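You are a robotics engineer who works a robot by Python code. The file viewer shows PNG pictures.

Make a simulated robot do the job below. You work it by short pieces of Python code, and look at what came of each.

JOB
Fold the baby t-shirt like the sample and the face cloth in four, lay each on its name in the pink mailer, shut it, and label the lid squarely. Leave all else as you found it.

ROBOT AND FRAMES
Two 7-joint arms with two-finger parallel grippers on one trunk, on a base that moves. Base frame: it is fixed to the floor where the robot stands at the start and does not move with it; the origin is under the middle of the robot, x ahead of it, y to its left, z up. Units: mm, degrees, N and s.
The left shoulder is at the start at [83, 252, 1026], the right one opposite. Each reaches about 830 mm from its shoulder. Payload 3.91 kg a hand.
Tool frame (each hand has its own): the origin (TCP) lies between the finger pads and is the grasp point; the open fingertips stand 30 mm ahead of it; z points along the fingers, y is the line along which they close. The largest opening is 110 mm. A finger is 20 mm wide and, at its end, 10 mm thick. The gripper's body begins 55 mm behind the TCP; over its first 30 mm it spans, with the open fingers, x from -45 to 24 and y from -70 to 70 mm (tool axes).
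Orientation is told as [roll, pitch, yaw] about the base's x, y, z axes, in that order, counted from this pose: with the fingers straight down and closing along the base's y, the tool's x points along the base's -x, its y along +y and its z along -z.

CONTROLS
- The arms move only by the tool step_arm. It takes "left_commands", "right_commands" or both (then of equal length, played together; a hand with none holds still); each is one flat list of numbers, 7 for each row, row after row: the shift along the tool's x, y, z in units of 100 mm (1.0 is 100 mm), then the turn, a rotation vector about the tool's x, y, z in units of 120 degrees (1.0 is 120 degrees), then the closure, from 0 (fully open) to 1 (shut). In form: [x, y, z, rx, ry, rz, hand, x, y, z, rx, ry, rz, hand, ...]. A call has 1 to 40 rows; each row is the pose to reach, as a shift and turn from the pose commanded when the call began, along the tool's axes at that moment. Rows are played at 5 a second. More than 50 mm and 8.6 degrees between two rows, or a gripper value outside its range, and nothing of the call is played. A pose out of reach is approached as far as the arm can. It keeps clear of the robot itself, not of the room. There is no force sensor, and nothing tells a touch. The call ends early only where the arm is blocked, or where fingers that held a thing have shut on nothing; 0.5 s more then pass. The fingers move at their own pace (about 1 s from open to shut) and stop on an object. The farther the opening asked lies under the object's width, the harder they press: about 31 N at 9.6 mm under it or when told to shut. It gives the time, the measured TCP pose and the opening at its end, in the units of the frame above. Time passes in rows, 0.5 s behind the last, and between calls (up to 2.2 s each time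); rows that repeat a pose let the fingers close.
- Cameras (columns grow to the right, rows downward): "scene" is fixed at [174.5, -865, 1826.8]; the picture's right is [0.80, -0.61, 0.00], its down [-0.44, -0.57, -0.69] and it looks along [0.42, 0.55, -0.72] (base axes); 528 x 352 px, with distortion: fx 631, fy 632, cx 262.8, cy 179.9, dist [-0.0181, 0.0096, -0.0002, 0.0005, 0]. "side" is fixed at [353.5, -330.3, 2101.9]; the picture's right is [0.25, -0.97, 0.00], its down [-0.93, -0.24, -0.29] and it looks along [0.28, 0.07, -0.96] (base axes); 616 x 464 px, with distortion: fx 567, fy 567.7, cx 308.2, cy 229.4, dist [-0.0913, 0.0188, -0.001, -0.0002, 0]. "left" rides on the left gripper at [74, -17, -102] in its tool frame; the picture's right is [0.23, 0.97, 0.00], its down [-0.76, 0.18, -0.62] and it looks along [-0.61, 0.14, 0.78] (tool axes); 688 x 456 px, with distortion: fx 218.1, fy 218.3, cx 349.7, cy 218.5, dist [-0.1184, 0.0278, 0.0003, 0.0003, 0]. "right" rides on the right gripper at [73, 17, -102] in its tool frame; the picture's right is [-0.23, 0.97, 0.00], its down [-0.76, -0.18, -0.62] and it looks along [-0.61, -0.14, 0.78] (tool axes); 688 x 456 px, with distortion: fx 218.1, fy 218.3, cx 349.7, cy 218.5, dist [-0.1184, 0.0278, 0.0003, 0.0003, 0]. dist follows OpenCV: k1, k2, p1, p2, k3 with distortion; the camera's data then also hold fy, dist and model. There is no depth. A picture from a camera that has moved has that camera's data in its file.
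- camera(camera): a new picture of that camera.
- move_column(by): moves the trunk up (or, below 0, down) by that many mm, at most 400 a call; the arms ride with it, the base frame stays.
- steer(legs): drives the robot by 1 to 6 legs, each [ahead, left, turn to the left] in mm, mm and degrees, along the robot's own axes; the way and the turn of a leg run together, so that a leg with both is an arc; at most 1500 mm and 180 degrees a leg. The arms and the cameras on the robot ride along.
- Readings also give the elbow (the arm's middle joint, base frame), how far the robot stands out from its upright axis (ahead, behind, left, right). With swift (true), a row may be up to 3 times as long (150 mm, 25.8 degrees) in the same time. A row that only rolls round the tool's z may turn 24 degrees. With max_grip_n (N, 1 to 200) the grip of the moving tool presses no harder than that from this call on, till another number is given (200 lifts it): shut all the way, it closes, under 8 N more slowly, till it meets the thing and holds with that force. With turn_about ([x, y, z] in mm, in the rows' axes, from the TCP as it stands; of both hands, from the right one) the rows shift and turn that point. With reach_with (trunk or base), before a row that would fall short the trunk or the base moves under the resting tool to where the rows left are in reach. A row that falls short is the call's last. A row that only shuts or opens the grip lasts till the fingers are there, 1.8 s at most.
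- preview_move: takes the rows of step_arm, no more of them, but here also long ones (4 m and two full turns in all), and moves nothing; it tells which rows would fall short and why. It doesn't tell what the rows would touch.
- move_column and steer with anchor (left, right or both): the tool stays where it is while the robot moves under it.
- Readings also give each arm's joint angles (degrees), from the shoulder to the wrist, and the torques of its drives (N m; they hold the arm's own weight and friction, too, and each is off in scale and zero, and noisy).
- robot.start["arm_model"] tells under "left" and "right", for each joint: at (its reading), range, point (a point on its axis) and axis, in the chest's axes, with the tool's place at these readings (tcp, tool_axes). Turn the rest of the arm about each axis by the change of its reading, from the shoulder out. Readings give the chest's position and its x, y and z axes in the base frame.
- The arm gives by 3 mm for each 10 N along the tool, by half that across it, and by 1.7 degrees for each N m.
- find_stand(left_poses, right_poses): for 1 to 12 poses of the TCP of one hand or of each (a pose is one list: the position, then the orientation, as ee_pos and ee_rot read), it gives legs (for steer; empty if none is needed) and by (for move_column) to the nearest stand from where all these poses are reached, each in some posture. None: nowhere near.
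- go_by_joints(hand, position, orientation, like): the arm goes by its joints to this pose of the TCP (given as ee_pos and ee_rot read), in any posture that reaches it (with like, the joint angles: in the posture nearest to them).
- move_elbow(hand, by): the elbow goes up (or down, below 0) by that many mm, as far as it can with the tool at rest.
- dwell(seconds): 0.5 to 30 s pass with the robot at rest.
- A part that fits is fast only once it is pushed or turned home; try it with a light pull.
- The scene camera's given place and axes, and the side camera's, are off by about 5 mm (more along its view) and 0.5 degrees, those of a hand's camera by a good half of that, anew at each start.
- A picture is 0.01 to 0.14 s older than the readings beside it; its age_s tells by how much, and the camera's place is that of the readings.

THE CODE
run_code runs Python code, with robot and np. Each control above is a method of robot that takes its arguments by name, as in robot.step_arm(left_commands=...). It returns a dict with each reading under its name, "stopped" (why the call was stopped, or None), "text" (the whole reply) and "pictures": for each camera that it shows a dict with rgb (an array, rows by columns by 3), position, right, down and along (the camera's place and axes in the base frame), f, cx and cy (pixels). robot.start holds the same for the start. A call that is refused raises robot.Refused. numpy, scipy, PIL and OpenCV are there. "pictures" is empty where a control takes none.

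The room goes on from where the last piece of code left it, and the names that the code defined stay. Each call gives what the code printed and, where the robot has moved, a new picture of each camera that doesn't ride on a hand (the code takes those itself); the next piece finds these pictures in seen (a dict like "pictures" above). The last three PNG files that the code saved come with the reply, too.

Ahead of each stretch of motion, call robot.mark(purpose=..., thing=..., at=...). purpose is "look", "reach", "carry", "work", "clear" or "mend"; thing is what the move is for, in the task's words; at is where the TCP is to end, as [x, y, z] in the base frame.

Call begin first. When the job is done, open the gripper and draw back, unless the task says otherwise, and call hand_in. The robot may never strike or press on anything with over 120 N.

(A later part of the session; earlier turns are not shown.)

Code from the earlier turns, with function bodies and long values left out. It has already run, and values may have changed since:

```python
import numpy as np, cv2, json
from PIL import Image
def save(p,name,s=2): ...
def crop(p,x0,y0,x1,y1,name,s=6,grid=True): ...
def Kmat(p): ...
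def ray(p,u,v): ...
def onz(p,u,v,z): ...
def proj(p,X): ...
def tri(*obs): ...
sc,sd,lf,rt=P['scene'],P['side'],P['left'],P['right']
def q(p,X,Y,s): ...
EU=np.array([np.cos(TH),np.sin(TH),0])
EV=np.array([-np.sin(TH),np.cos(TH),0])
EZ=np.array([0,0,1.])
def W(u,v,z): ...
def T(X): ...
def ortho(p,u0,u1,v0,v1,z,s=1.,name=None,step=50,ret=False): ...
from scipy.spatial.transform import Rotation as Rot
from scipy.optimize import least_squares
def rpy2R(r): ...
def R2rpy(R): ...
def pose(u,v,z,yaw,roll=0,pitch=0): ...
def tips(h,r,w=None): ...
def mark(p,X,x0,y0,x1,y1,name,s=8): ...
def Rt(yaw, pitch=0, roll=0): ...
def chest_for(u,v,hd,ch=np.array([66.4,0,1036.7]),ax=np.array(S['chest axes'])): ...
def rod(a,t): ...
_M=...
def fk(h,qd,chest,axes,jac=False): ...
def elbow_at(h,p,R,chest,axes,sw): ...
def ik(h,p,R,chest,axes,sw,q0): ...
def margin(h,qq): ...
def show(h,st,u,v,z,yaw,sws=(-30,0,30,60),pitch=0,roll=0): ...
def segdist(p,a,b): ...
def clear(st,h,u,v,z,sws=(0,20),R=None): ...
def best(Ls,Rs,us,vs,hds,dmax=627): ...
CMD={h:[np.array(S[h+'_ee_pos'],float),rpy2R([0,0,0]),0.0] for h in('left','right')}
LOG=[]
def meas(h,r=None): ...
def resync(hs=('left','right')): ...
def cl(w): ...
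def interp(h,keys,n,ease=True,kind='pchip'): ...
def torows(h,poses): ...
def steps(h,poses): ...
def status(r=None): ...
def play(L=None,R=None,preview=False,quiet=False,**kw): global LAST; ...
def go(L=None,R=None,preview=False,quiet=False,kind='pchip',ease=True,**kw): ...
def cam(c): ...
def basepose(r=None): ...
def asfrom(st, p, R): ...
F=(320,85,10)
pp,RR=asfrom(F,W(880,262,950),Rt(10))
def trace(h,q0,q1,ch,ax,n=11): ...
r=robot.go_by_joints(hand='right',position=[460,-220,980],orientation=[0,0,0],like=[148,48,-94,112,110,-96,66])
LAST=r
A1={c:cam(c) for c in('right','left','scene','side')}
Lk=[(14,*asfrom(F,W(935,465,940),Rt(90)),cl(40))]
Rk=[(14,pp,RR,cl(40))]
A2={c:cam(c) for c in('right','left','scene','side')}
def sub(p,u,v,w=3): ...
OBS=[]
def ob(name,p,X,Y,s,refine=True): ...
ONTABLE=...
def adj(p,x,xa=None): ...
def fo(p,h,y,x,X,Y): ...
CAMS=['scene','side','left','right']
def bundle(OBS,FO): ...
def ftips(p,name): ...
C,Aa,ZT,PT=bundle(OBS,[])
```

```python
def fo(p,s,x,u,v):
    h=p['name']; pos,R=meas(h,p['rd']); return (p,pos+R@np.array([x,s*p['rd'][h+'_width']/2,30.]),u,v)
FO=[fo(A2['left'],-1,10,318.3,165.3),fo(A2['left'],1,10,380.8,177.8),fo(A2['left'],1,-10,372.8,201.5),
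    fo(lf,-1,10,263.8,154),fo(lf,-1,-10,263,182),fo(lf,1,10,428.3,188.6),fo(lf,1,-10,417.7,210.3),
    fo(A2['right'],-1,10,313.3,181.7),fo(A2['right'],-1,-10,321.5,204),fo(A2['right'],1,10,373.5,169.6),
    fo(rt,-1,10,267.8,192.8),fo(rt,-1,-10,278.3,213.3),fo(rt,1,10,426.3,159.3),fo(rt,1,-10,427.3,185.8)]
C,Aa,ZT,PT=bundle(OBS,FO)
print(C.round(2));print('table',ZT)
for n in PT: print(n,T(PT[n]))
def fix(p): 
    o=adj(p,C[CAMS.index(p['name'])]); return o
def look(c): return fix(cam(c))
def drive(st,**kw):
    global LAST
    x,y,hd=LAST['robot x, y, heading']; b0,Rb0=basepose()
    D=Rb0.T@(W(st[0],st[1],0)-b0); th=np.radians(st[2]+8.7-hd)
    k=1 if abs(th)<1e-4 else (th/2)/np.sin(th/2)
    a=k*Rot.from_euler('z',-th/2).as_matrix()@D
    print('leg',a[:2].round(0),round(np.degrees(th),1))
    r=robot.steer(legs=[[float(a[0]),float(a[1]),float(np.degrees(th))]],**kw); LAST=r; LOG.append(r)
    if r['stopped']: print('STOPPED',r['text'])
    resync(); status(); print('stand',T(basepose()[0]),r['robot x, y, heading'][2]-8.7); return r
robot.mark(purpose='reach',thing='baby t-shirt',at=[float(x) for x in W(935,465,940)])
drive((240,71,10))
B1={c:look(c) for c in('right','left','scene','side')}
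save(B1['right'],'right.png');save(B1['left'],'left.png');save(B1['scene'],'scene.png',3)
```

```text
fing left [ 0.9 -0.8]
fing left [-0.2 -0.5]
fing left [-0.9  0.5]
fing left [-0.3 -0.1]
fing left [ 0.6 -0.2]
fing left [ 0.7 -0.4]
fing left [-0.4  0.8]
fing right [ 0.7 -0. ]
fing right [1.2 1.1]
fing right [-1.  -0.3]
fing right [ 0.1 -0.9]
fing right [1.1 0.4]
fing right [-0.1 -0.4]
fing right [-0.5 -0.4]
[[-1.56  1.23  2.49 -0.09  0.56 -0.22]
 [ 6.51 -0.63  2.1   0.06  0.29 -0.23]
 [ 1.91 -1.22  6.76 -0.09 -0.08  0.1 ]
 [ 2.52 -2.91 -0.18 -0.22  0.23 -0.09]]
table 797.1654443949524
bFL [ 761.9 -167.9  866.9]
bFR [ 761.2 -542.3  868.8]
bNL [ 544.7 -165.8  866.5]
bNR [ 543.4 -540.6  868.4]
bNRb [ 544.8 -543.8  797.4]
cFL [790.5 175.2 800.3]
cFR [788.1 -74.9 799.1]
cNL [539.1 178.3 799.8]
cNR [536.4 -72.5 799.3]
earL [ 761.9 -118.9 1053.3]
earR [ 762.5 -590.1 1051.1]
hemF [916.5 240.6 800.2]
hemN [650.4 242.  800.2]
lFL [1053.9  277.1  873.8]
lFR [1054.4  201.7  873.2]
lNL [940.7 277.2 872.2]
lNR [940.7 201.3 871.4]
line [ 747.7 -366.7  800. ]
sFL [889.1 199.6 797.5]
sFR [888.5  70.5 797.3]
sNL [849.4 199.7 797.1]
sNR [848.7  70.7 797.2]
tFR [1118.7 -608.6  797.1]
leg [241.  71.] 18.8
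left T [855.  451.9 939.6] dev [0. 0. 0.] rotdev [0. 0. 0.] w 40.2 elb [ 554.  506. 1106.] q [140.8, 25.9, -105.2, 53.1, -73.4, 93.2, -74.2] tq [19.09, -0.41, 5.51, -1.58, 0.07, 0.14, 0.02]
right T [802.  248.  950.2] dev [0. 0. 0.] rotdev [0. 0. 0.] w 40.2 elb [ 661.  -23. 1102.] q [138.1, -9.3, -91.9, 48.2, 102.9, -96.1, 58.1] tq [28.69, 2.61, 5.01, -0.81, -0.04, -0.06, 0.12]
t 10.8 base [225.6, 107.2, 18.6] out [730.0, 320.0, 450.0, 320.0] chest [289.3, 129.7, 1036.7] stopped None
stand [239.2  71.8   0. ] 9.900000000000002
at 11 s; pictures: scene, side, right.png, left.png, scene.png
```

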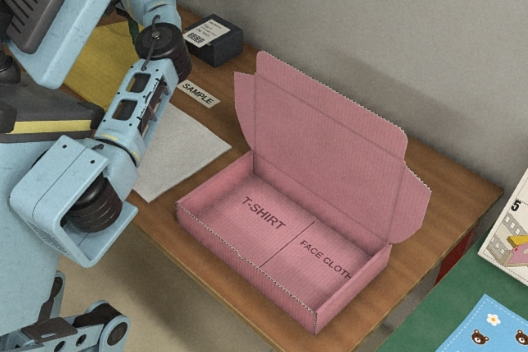

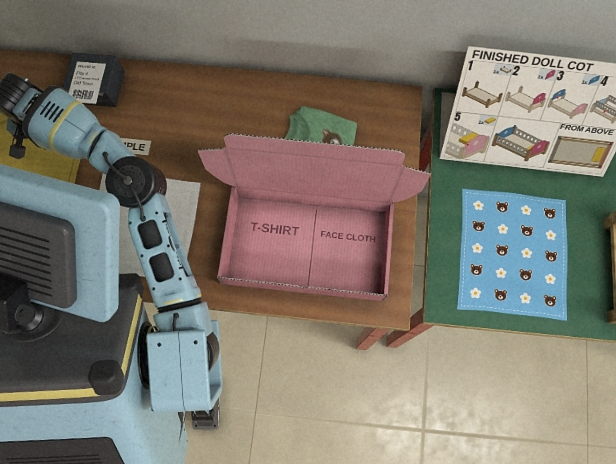

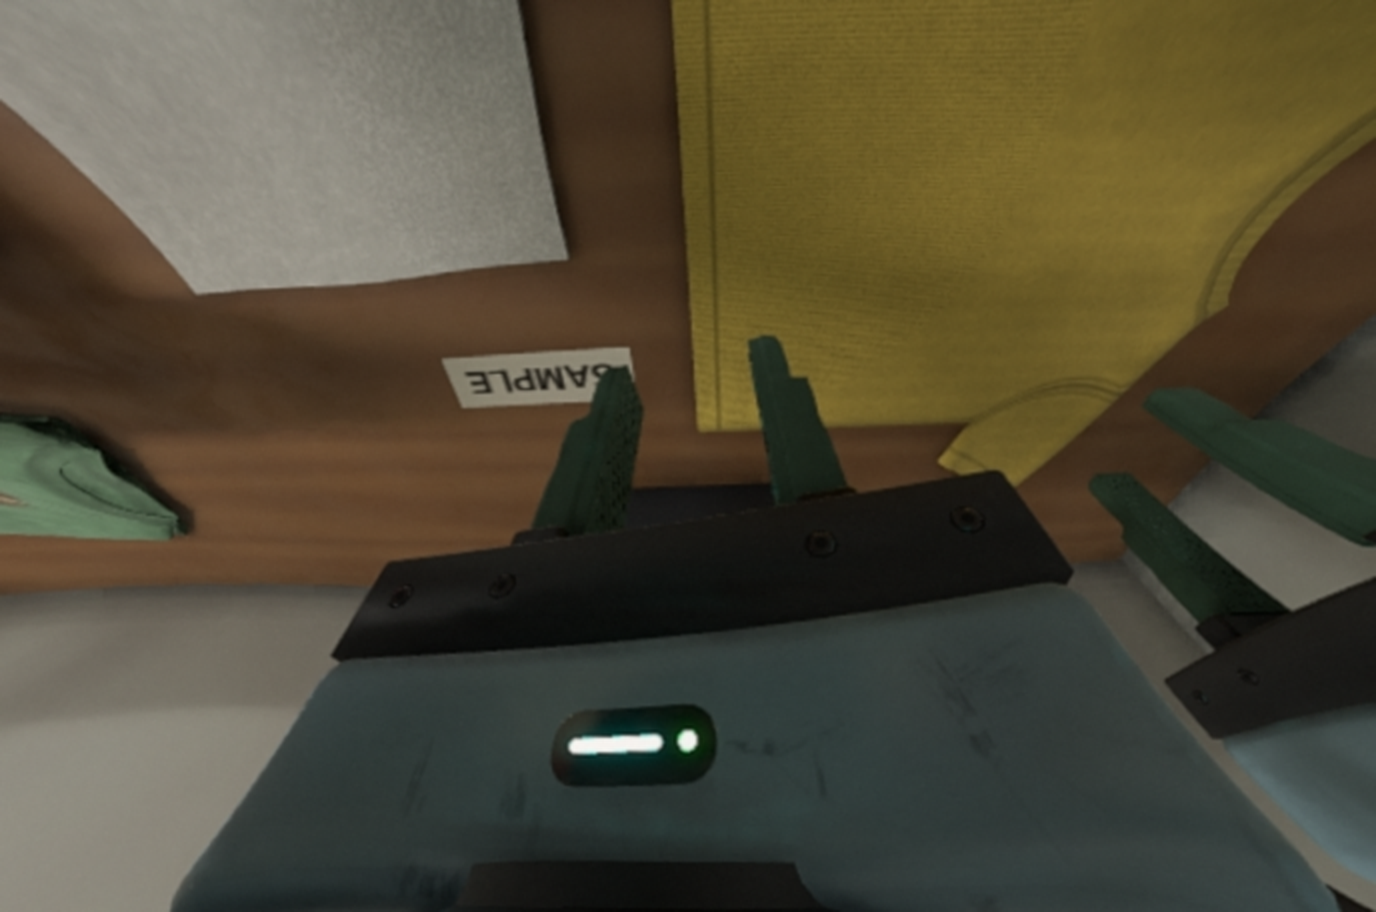

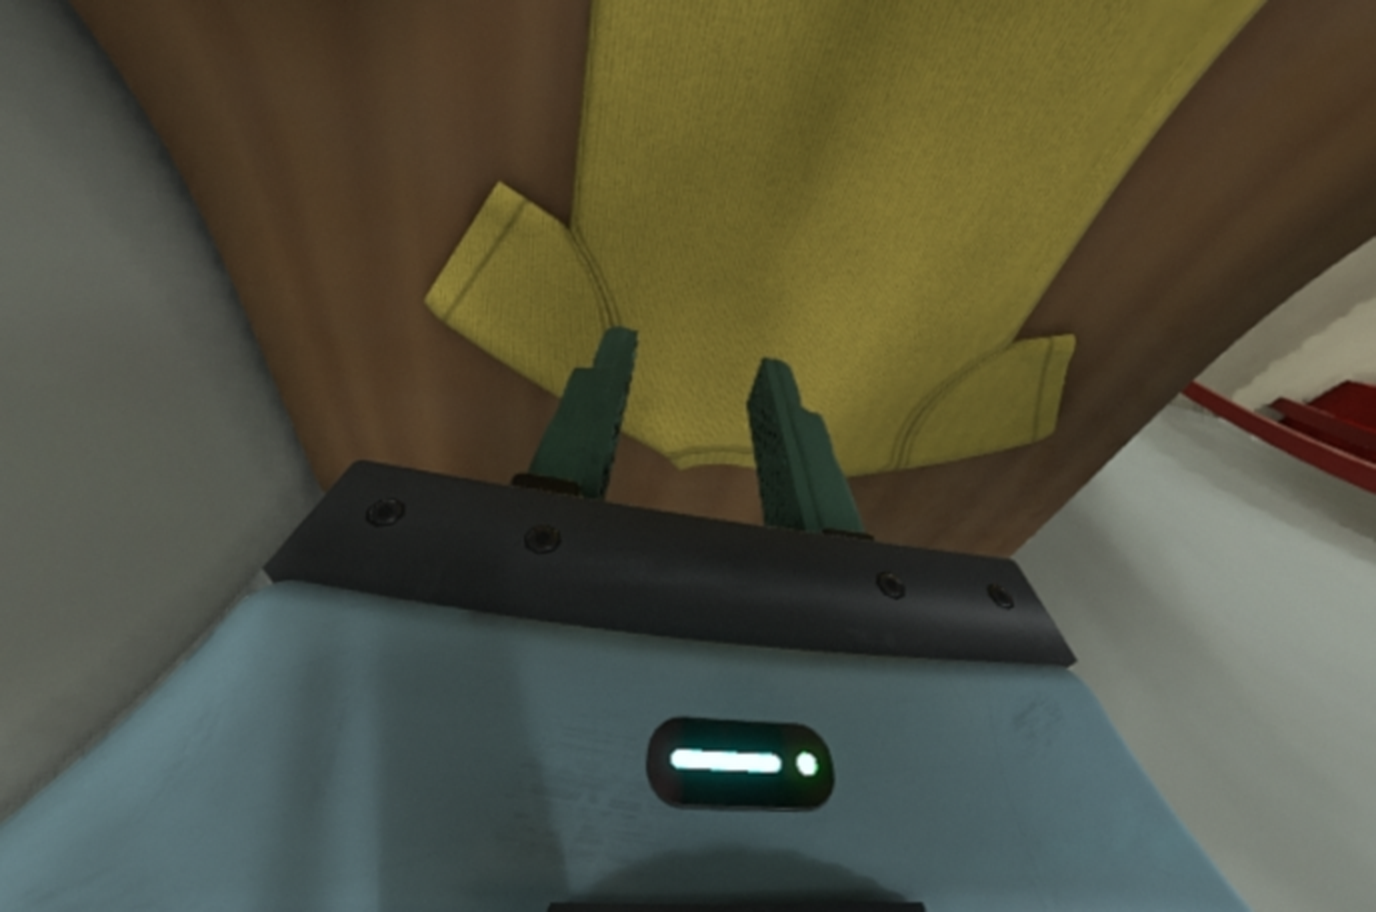

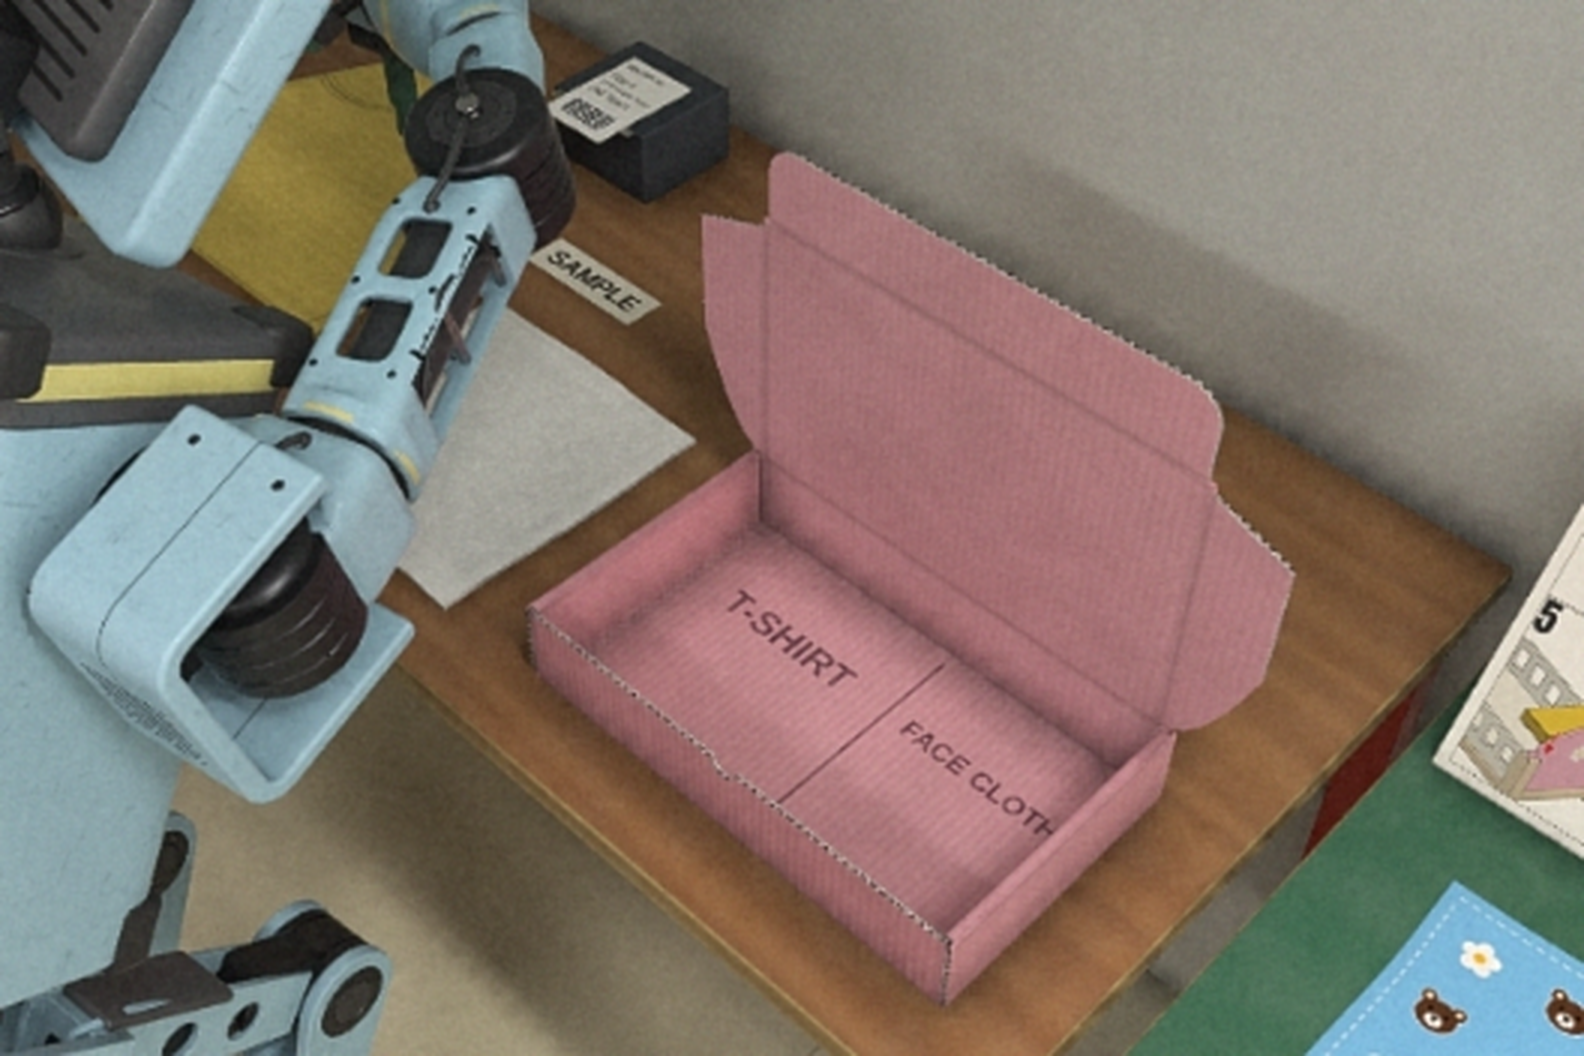

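```python
def shifted(p,d):
    # d = (dx,dy,dyaw,dz): true = Rz(dyaw) about the base + shift
    b,_=basepose(p['rd']); Rz=Rot.from_euler('z',d[2],degrees=True).as_matrix(); o=dict(p)
    o['position']=Rz@(p['position']-b)+b+np.array([d[0],d[1],d[3] if len(d)>3 else 0])
    for k in('right','down','along'): o[k]=Rz@p[k]
    return o
def reloc(obs):
    def f(d): return np.concatenate([proj(shifted(p,d),X)[0]-(u,v) for p,X,u,v in obs]+[[d[3]/3]])
    s=least_squares(f,np.zeros(4)); print('drift',s.x.round(2),'rms',np.sqrt(np.mean(s.fun**2)).round(2)); return s.x
def ko(p,n,X,Y,s=2):
    _,u,v=q(p,X,Y,s); return (p,PT[n],*sub(p,u,v))
pr=B1['right']
dB=reloc([ko(pr,'cFR',195,293),ko(pr,'cFL',568,259),ko(pr,'sNR',442,359),ko(pr,'sFR',462,408),ko(pr,'sNL',629,347),ko(pr,'hemF',698,432)])
prs=shifted(pr,dB); pls=shifted(B1['left'],dB)
a=ortho(prs,780,1080,-500,-200,812,2.5,ret=True); b=ortho(fix(sd),780,1080,-500,-200,812,2.5,ret=True)
Image.fromarray(np.hstack([a,b])).save('o1.png')
a=ortho(prs,530,1050,200,720,800,1.6,ret=True); b=ortho(pls,530,1050,200,720,800,1.6,ret=True)
Image.fromarray(np.hstack([a,b])).save('o2.png')
crop(pr,0,190,120,290,'c1.png',10)
print([T(onz(*q(pls,X,Y,2),z)) for X,Y,z in [(1185,385,400),(1376,480,0),(1280,400,0),(1350,385,0),(1350,385,200)]])
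```

```text
drift [ 0.24 -0.78 -0.15 -2.63] rms 0.4
[array([-130.8,  541. ,  400. ]), array([-1868.7,   820.7,     0. ]), array([-1135.4,   614.7,     0. ]), array([-1263.1,   530.3,     0. ]), array([-850.2,  501. ,  200. ])]
at 11 s; pictures: o1.png, o2.png, c1.png
```

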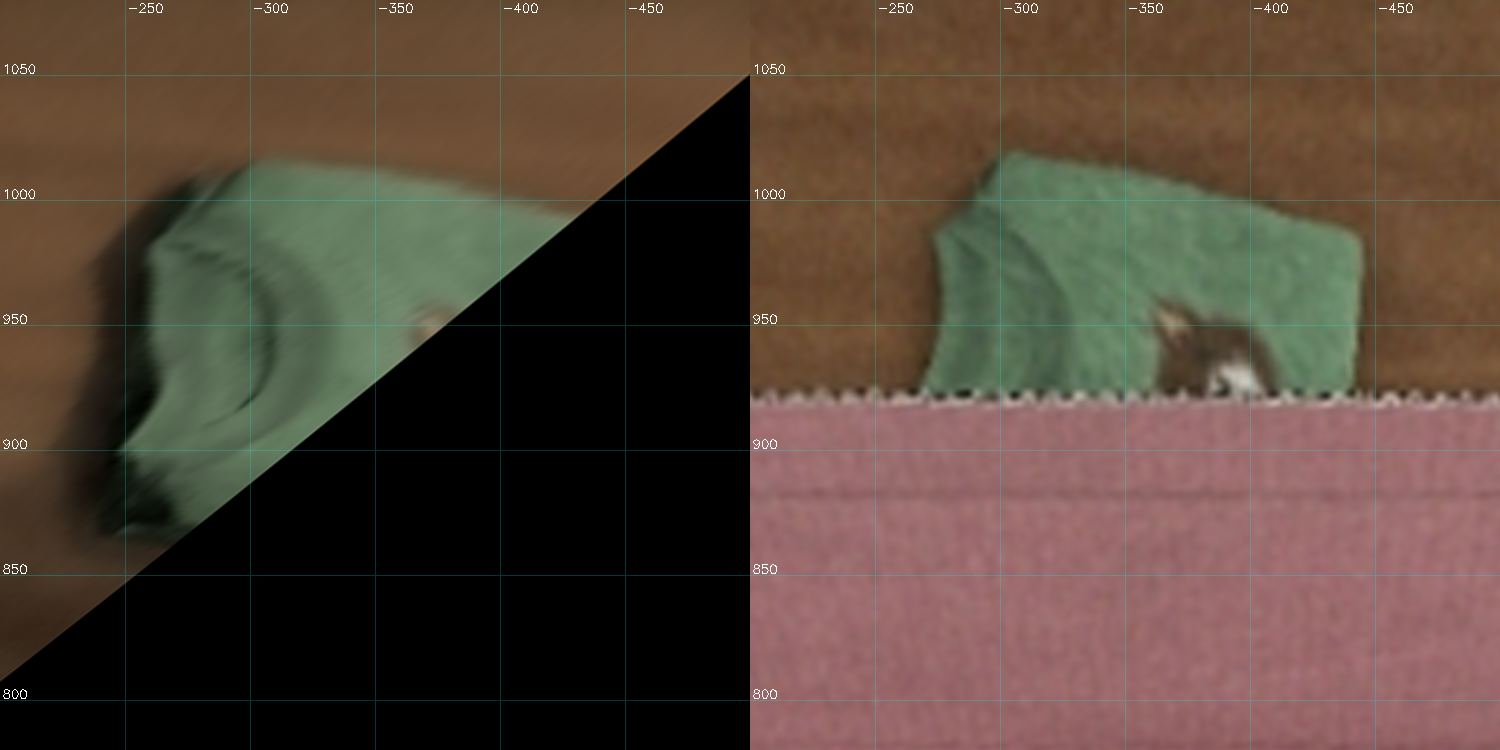

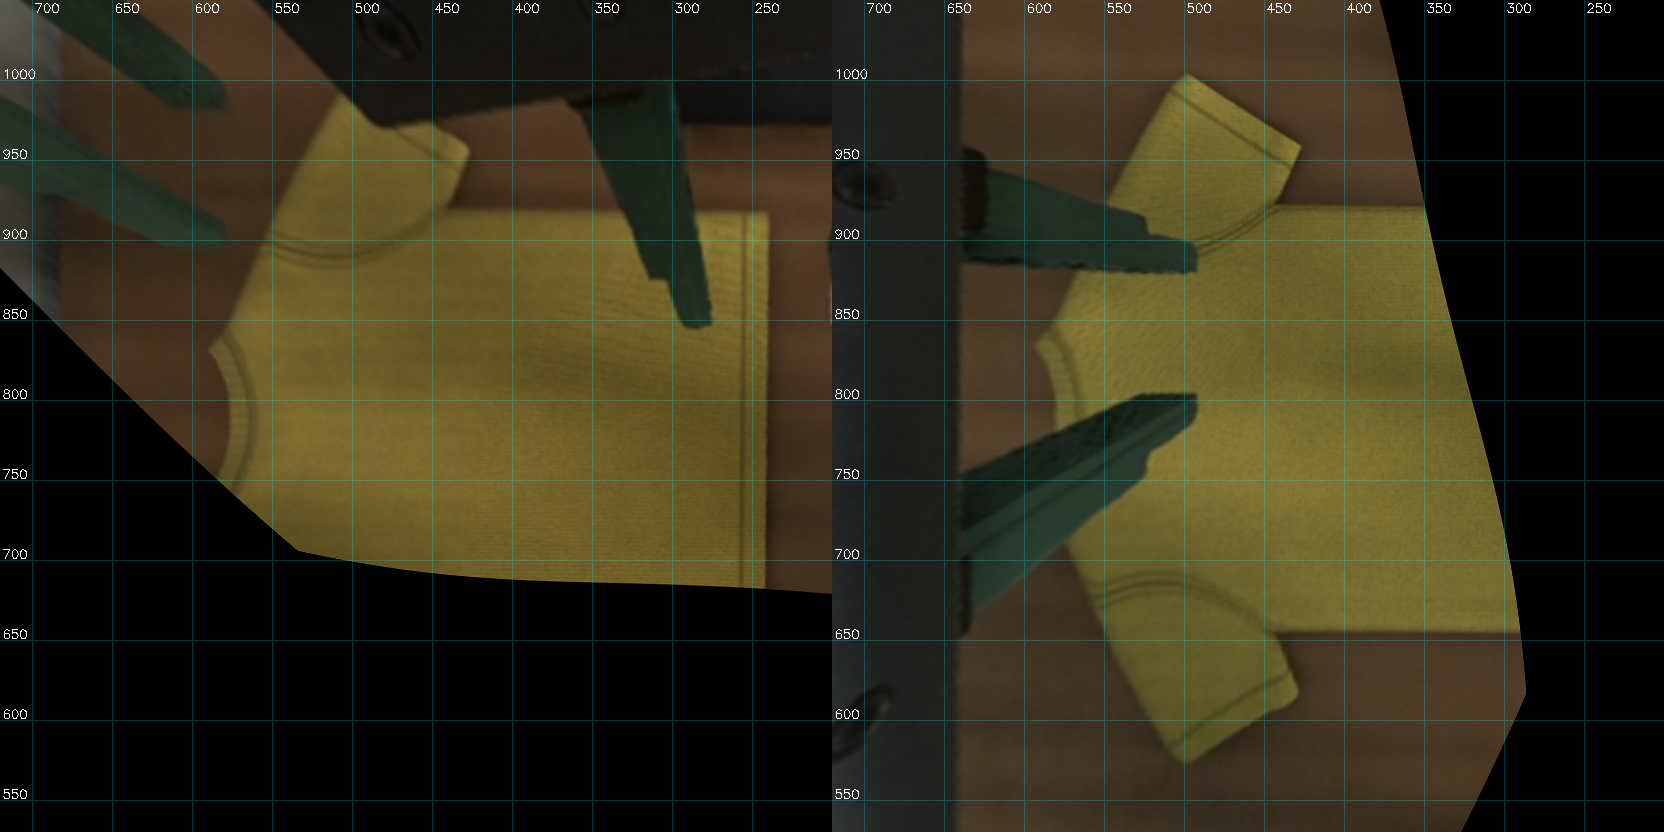

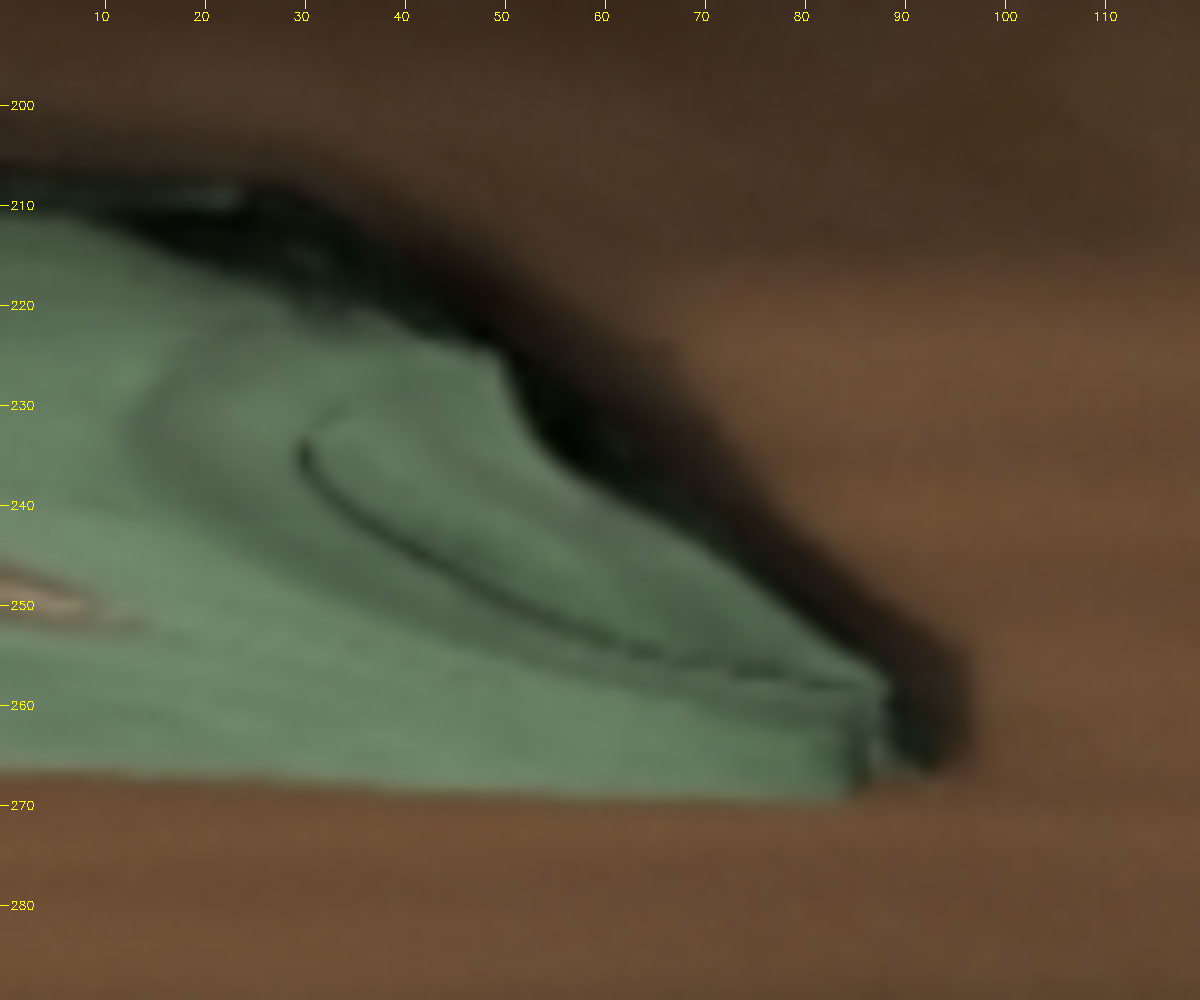

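```python
print('wall/table',[T(onz(*q(prs,X,Y,2),797)) for X,Y in [(1376,315),(1290,390),(1190,480)]])
LIDPTS=np.array([W(762,v,z) for v,z in [(-119,1053),(-120,1000),(-128,950),(-146,900),(-178,1075),(-186,1140),(-250,1140),(-250,1050),(-250,950),(-350,1140),(-350,1050),(-350,950),(-450,1140),(-450,1050),(-450,950),(-178,1000),(-178,920)]])
def tilt(axis,deg): return Rot.from_rotvec(np.array(axis,float)*np.radians(deg)).as_matrix()
def clear(st,h,u,v,z,R=None,sws=(5,18)):
    ch,ax=chest_for(*st); p=W(u,v,z); R=Rt(90) if R is None else R
    sh=np.array(ax).T@_M[h]['p'][1]+ch; wr=p-190*R[:,2]; wall=1e9;lid=1e9
    for sw in sws:
        e,d=elbow_at(h,p,R,ch,ax,sw)
        if e is None: return d,0,0
        wall=min(wall,695-T(e)[1]); lid=min(lid,min(min(segdist(x,sh,e),segdist(x,e,wr),segdist(x,wr,p-55*R[:,2])) for x in LIDPTS))
    return d,wall,lid
def best(Ls,Rs,us,vs,hds,dmax=627):
    for u in us:
        b=None
        for v in vs:
            for hd in hds:
                st=(u,v,hd); ch,ax=chest_for(*st)
                if not all(np.linalg.norm(W(*p[:3])-190*(p[3][:,2] if len(p)>3 else -EZ)-(np.array(ax).T@_M[h]['p'][1]+ch))<=dmax for h,ps in(('left',Ls),('right',Rs)) for p in ps): continue
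                c1=[clear(st,'left',*p) for p in Ls]; c2=[clear(st,'right',*p) for p in Rs]
                s_=min([c[1] for c in c1]+[c[2] for c in c2+c1])
                if b is None or s_>b[0]: b=(round(s_),st,np.round(c1).tolist(),np.round(c2).tolist())
        print(b)
RL=tilt(EU,15)@Rt(90); print('tool z',T(RL[:,2]*100))
best([(968,480,832),(768,480,845,RL)],[(897,264,832),(835,264,845)],range(300,361,10),range(20,140,10),range(2,20,1),dmax=630)
print('with pitch')
RL2=tilt(EV,-20)@RL; print('tool z',T(RL2[:,2]*100))
best([(968,480,832),(768,480,845,RL)],[(897,264,832),(835,264,845,tilt(EV,-20)@Rt(90))],range(300,361,20),range(20,140,10),range(2,20,1),dmax=630)
```

```text
wall/table [array([847.1, 688.7, 797. ]), array([903.7, 693.4, 797. ]), array([999.7, 686.4, 797. ])]
tool z [  0.   25.9 -96.6]
(52, (300, 110, 7), [[626.0, 196.0, 608.0], [421.0, 52.0, 550.0]], [[624.0, 677.0, 144.0], [577.0, 717.0, 98.0]])
(64, (310, 90, 9), [[629.0, 211.0, 593.0], [423.0, 64.0, 550.0]], [[620.0, 688.0, 127.0], [575.0, 722.0, 89.0]])
(74, (320, 70, 10), [[628.0, 218.0, 581.0], [422.0, 74.0, 550.0]], [[622.0, 692.0, 118.0], [579.0, 725.0, 83.0]])
(81, (330, 50, 10), [[623.0, 219.0, 568.0], [417.0, 84.0, 550.0]], [[629.0, 690.0, 119.0], [587.0, 726.0, 81.0]])
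(77, (340, 50, 9), [[609.0, 197.0, 569.0], [403.0, 80.0, 550.0]], [[626.0, 695.0, 112.0], [585.0, 727.0, 77.0]])
(75, (350, 50, 7), [[591.0, 175.0, 561.0], [386.0, 75.0, 550.0]], [[628.0, 694.0, 113.0], [587.0, 727.0, 77.0]])
(72, (360, 40, 7), [[585.0, 174.0, 547.0], [380.0, 80.0, 547.0]], [[629.0, 697.0, 107.0], [589.0, 728.0, 72.0]])
with pitch
tool z [ 33.   25.9 -90.8]
(52, (300, 110, 7), [[626.0, 196.0, 608.0], [421.0, 52.0, 550.0]], [[624.0, 677.0, 144.0], [532.0, 732.0, 82.0]])
(73, (320, 70, 9), [[623.0, 210.0, 583.0], [417.0, 73.0, 550.0]], [[626.0, 687.0, 126.0], [541.0, 734.0, 75.0]])
(71, (340, 60, 7), [[598.0, 178.0, 573.0], [392.0, 71.0, 550.0]], [[628.0, 690.0, 120.0], [546.0, 735.0, 71.0]])
(68, (360, 50, 5), [[574.0, 159.0, 548.0], [368.0, 71.0, 548.0]], [[630.0, 693.0, 114.0], [550.0, 735.0, 68.0]])
at 11 s; pictures: none, as the robot has not moved
```

```python
drive((330,51,10))
B2={c:look(c) for c in('right','left')}
Lk=[(8,W(964,470,895),None,None),(13,W(968,478,862),Rt(90),cl(32))]
Rk=[(9,W(894,261,900),Rt(75),None),(13,W(896,263,862),Rt(90),cl(30))]
Lk[0]=(8,W(964,470,895),Rt(90),None)
go(L=Lk,R=Rk,preview=True)
save(B2['right'],'right.png')
```

```text
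leg [ 86. -36.] 0.1
left T [945.1 431.4 939.3] dev [0. 0. 0.] rotdev [0. 0. 0.] w 40.2 elb [ 643.  485. 1106.] q [140.8, 25.9, -105.2, 53.1, -73.4, 93.2, -74.2] tq [18.92, -0.92, 5.48, -1.84, 0.09, 0.21, 0.0]
right T [892.4 227.2 949.8] dev [0. 0. 0.] rotdev [0. 0. 0.] w 40.2 elb [ 752.  -44. 1101.] q [138.1, -9.3, -91.9, 48.2, 102.9, -96.1, 58.1] tq [28.63, 2.77, 5.18, -0.85, 0.1, -0.04, 0.03]
t 12.3 base [319.5, 103.3, 18.8] out [730.0, 320.0, 450.0, 320.0] chest [382.5, 122.1, 1036.6] stopped None
stand [331.4  53.8   0. ] 10.100000000000001
steps [(np.float64(10.3), np.float64(0.1)), (np.float64(12.6), np.float64(9.8))] right hand would fall short: row 5, 6, 7, 8, 9, 10, 11, 12, 13 (row 5: the arm would meet the robot's body; short by 10.0 mm and 12.0 degrees; no clear posture reaches the last pose from here; it does with the base 100.0 mm ahead and 0.0 to the left; it does with the tool turned by [2.0, -15.0, 0.0] degrees about the base axes; with reach_with the robot looks for a place from which the rows are in reach)
at 12 s; pictures: scene, side, right.png
```

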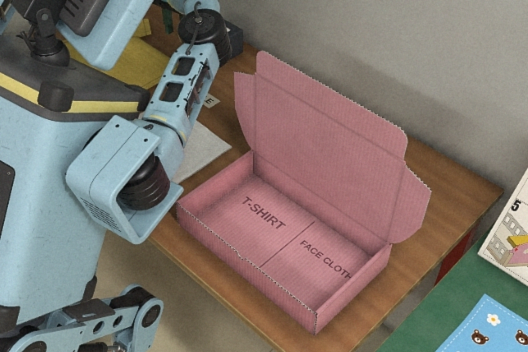

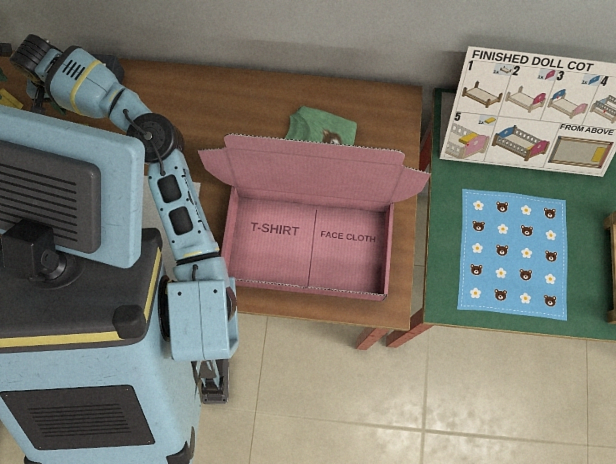

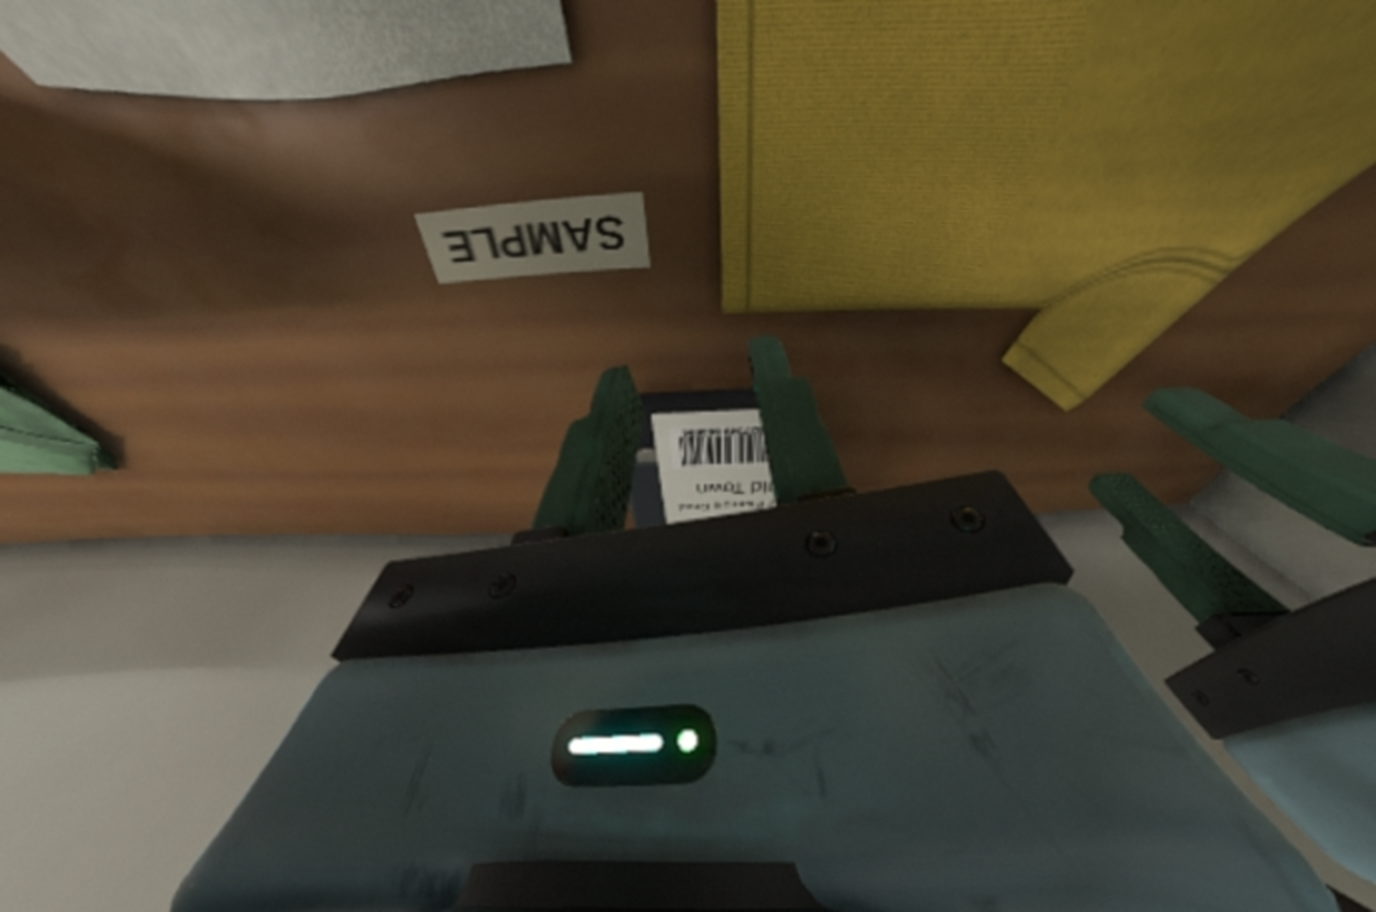

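```python
def pv(L=None,R=None):
    a={}
    if L is not None: a['left_commands']=torows('left',[(p,Rr,0.7) for p,Rr in L])
    if R is not None: a['right_commands']=torows('right',[(p,Rr,0.7) for p,Rr in R])
    return robot.preview_move(**a)['text']
for u in (900,870,835):
    for v in (235,245,255,265,275):
        t=pv(L=[(W(968,478,862),Rt(90))],R=[(W(u,v,832),Rt(90))]); print(u,v,t[:170])
```

```text
900 235 every row is in reach
900 245 every row is in reach
900 255 right hand would fall short: row 1 (row 1: the arm would meet the robot's body; short by 18.0 mm and 12.0 degrees; no clear posture reaches the last pose from here; it do
900 265 right hand would fall short: row 1 (row 1: the arm would meet the robot's body; short by 62.0 mm and 40.0 degrees; no clear posture reaches the last pose from here; it do
900 275 right hand would fall short: row 1 (row 1: the arm would meet the robot's body; short by 81.0 mm and 51.0 degrees; no clear posture reaches the last pose from here; it do
870 235 every row is in reach
870 245 every row is in reach
870 255 every row is in reach
870 265 every row is in reach
870 275 right hand would fall short: row 1 (row 1: the arm would meet the robot's body; short by 45.0 mm and 28.0 degrees; no clear posture reaches the last pose from here; it do
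835 235 every row is in reach
835 245 every row is in reach
835 255 every row is in reach
835 265 every row is in reach
835 275 every row is in reach
at 12 s; pictures: scene, side
```

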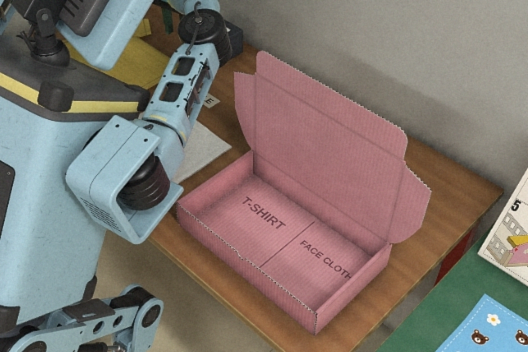

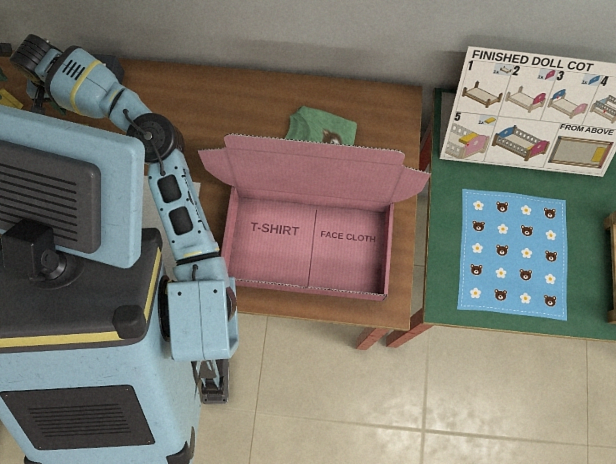

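```python
RR0=tilt(EU,4.5)@Rt(90)
Lk=[(8,W(964,470,895),Rt(90),None),(14,W(968,478,858),Rt(90),cl(32))]
Rk=[(10,W(892,250,900),tilt(EU,3.5)@Rt(77),None),(14,W(895,259,858),RR0,cl(30))]
go(L=Lk,R=Rk,preview=True)
t=pv(L=[(W(968,478,858),Rt(90)),(W(968,478,828),Rt(90))],R=[(W(895,259,858),RR0),(W(898,262,828),RR0)]); print(t)
if t.startswith('every') and robot.preview_move(left_commands=torows('left',interp('left',Lk,14)),right_commands=torows('right',interp('right',Rk,14)))['text'].startswith('every'):
    robot.mark(purpose='reach',thing='baby t-shirt, far sleeve and hem corner',at=[float(x) for x in W(968,478,832)])
    go(L=Lk,R=Rk)
    B3={c:look(c) for c in('right','left')}
    save(B3['right'],'right.png');save(B3['left'],'left.png')
```

```text
steps [(np.float64(10.3), np.float64(0.1)), (np.float64(14.3), np.float64(9.1))] every row is in reach
every row is in reach
Traceback (most recent call last):
  File "code20", line 9, in <module>
    go(L=Lk,R=Rk)
    ~~^^^^^^^^^^^
  File "code8", line 56, in go
    return play(interp('left',L,n,ease,kind) if L else None,interp('right',R,n,ease,kind) if R else None,preview,quiet,**kw)
  File "code8", line 48, in play
    r=robot.step_arm(**a,**kw); LAST=r; LOG.append(r)
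Refused: row 5 steps farther than a row can; nothing moved
at 12 s; pictures: scene, side
```

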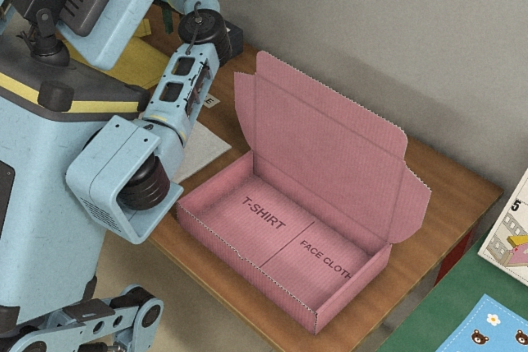

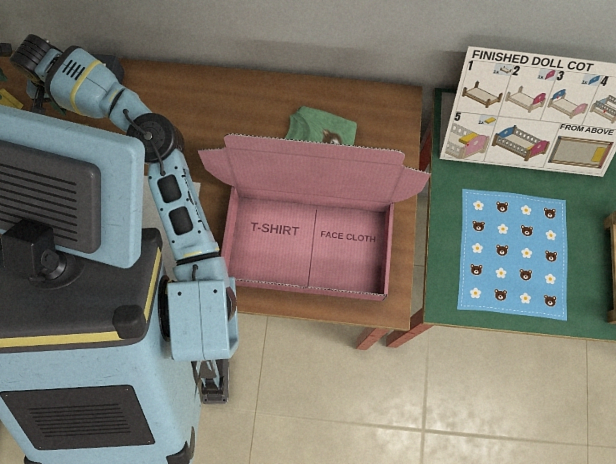

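```python
def run(L=None,R=None,kind='pchip',ease=True,quiet=False,force=False,**kw):
    """preview, stretch in time if rows are too long, then play"""
    for k in (1,1.1,1.2,1.35,1.5,1.75,2):
        f=lambda K:[(int(np.ceil(t*k-1e-9)),p,Rr,c) for t,p,Rr,c in K] if K else None
        L2,R2=f(L),f(R); n=int(max([K[-1][0] for K in(L2,R2) if K]))
        PL=interp('left',L2,n,ease,kind) if L else None; PR=interp('right',R2,n,ease,kind) if R else None
        if all(s[0]<49 and s[1]<8.5 for s in [steps(h,x) for h,x in(('left',PL),('right',PR)) if x]): break
    assert n<=40,('too long',n)
    a={}
    if PL: a['left_commands']=torows('left',PL)
    if PR: a['right_commands']=torows('right',PR)
    t=robot.preview_move(**a)['text']
    if not t.startswith('every') and not force: raise RuntimeError(t)
    return play(PL,PR,quiet=quiet,**kw)
run(L=Lk,R=Rk)
B3={c:look(c) for c in('right','left')}
save(B3['right'],'right.png');save(B3['left'],'left.png')
```

```text
left T [968.2 478.2 858.3] dev [0.2 0.2 0.3] rotdev [-0.1  0.1 -0. ] w 33.5 elb [ 660.  474. 1056.] q [131.6, 23.4, -105.7, 39.3, -75.9, 87.2, -85.5] tq [20.33, 0.05, 4.36, -1.2, 0.07, 0.13, 0.02]
right T [894.9 259.1 858.1] dev [-0.1  0.1  0.1] rotdev [-0.3 -0.   0. ] w 30.0 elb [ 754.  -30. 1044.] q [127.9, -11.8, -92.1, 46.5, 96.0, -86.4, -21.6] tq [28.23, 1.43, 5.43, -0.03, 0.03, 0.17, 0.04]
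t 15.9 base [319.9, 103.2, 18.8] out [760.0, 320.0, 430.0, 320.0] chest [382.4, 122.0, 1036.1] stopped None
at 16 s; pictures: scene, side, right.png, left.png
```

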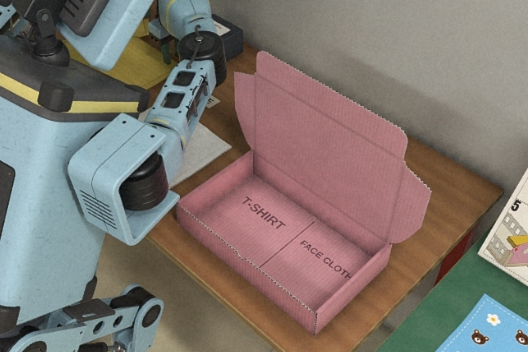

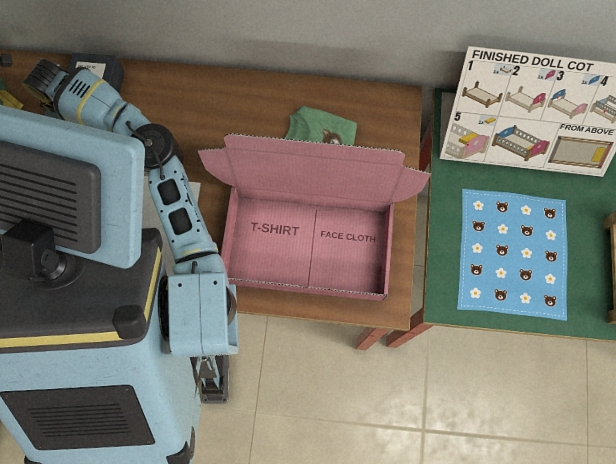

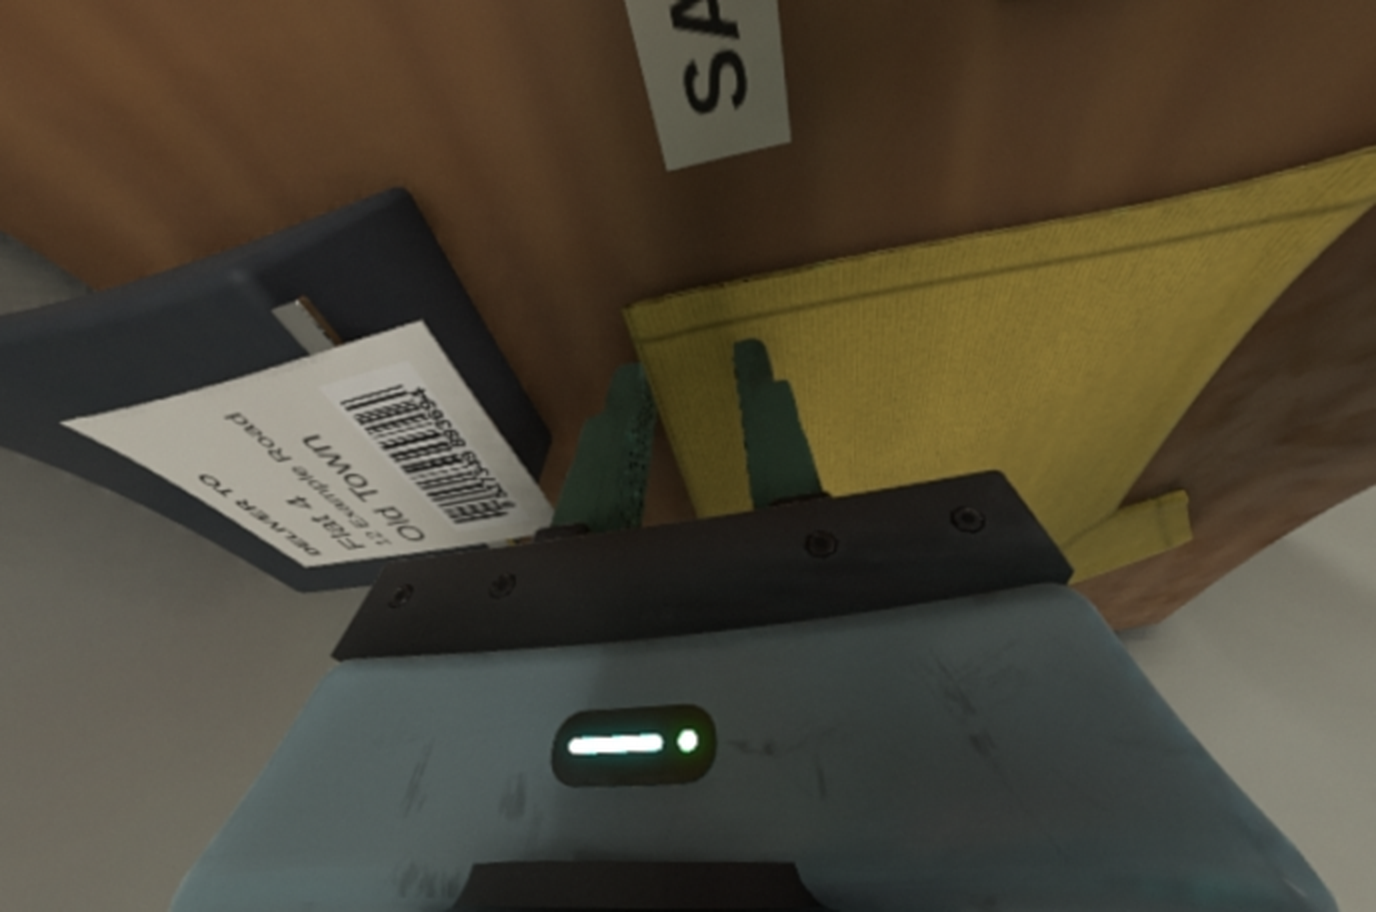

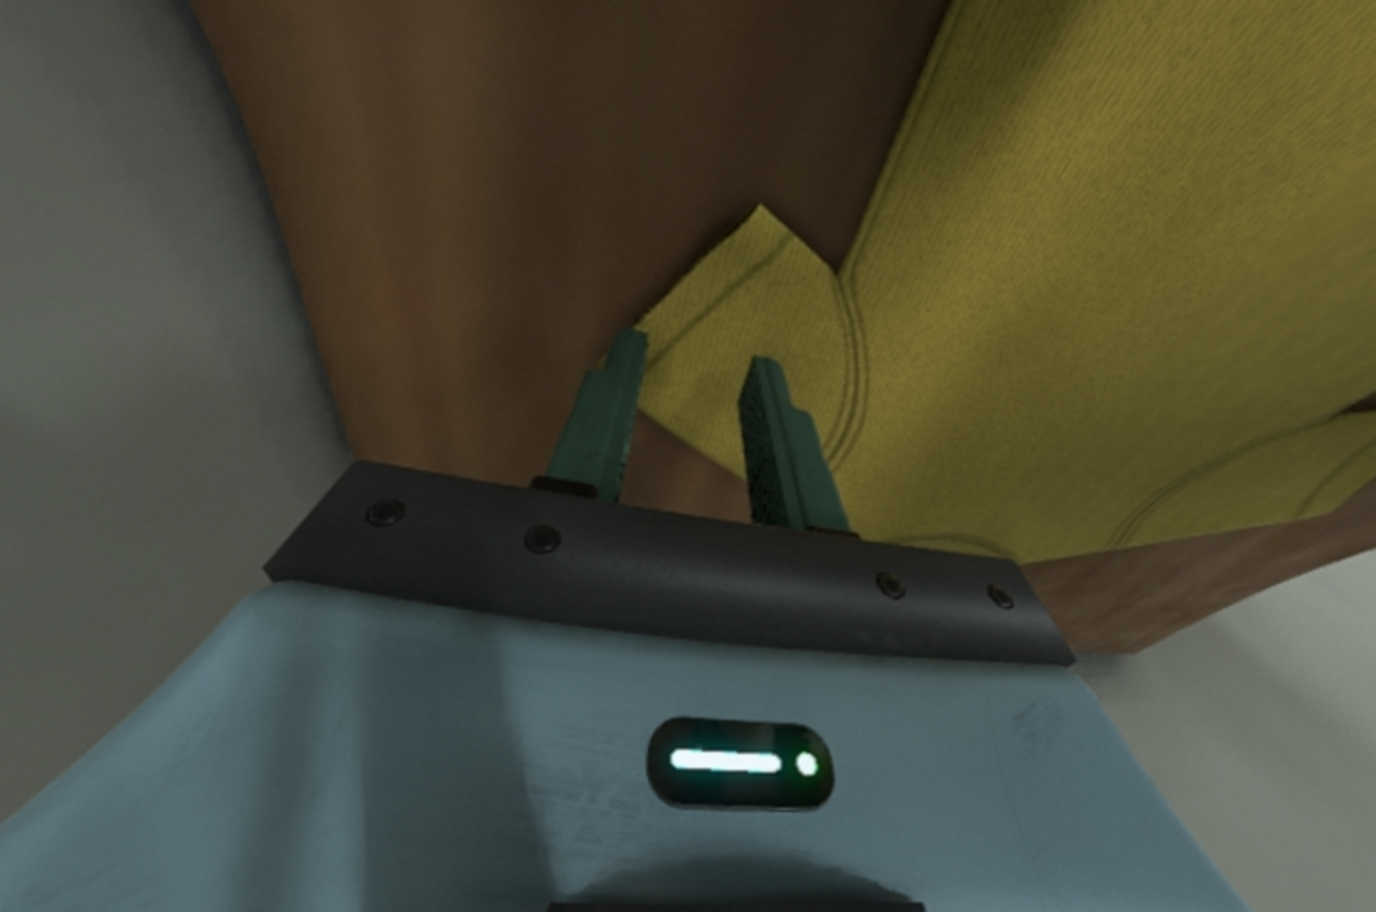

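```python
pr=B3['right']
d3=reloc([ko(pr,'sFL',667,170),ko(pr,'sNL',791,141),ko(pr,'hemF',623,310),ko(pr,'lFR',61,423),ko(pr,'lNR',424,320),ko(pr,'lFL',303,567)])
p2=B2['right']
d2=reloc([ko(p2,'sNR',415,214),ko(p2,'sFR',439,284),ko(p2,'sNL',643,192),ko(p2,'sFL',650,266),ko(p2,'hemF',723,312),ko(p2,'cFL',571,63),ko(p2,'lNR',651,414)])
def s2(p,X,Y,s=2):
    _,u,v=q(p,X,Y,s); return (p,*sub(p,u,v))
for n,a,b in [('hemF',(623,310),(723,312)),('sFL',(667,170),(650,266)),('sNL',(791,141),(643,192)),('lNR',(424,320),(651,414))]:
    X,e=tri(s2(pr,*a),s2(p2,*b)); print(n,T(X),e)
def feet(h,p,R,w):
    return [np.array([p+R@np.array([x,s*(w/2+d),30]) for x,d in [(-10,0),(10,0),(10,10),(-10,10)]]) for s in(-1,1)]
def orthof(p,u0,u1,v0,v1,z,s,fs=(),step=20):
    a=ortho(p,u0,u1,v0,v1,z,s,ret=True,step=step)
    for f_ in fs:
        t=np.array([T(x) for x in f_]); cv2.polylines(a,[np.c_[(v1-t[:,1])*s,(u1-t[:,0])*s].round().astype(np.int32)],True,(255,0,0),1)
    return a
a=orthof(B3['left'],880,1030,400,550,803,4.5,feet('left',*meas('left'),33.5))
b=orthof(B3['right'],820,970,190,340,803,4.5,feet('right',*meas('right'),30))
Image.fromarray(np.hstack([a,b])).save('o1.png')
save(B2['left'],'left.png')
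```

```text
drift [ 1.6  -4.22  0.23  1.22] rms 0.67
drift [-0.7  -0.68 -0.07 -1.  ] rms 0.45
hemF [917.4 242.3 802.7] [0.7, 0.7]
sFL [888.4 201.  801.6] [0.5, 0.5]
sNL [849.5 201.3 800.7] [0.2, 0.2]
lNR [940.  202.8 872. ] [0.8, 0.8]
at 16 s; pictures: o1.png, left.png
```

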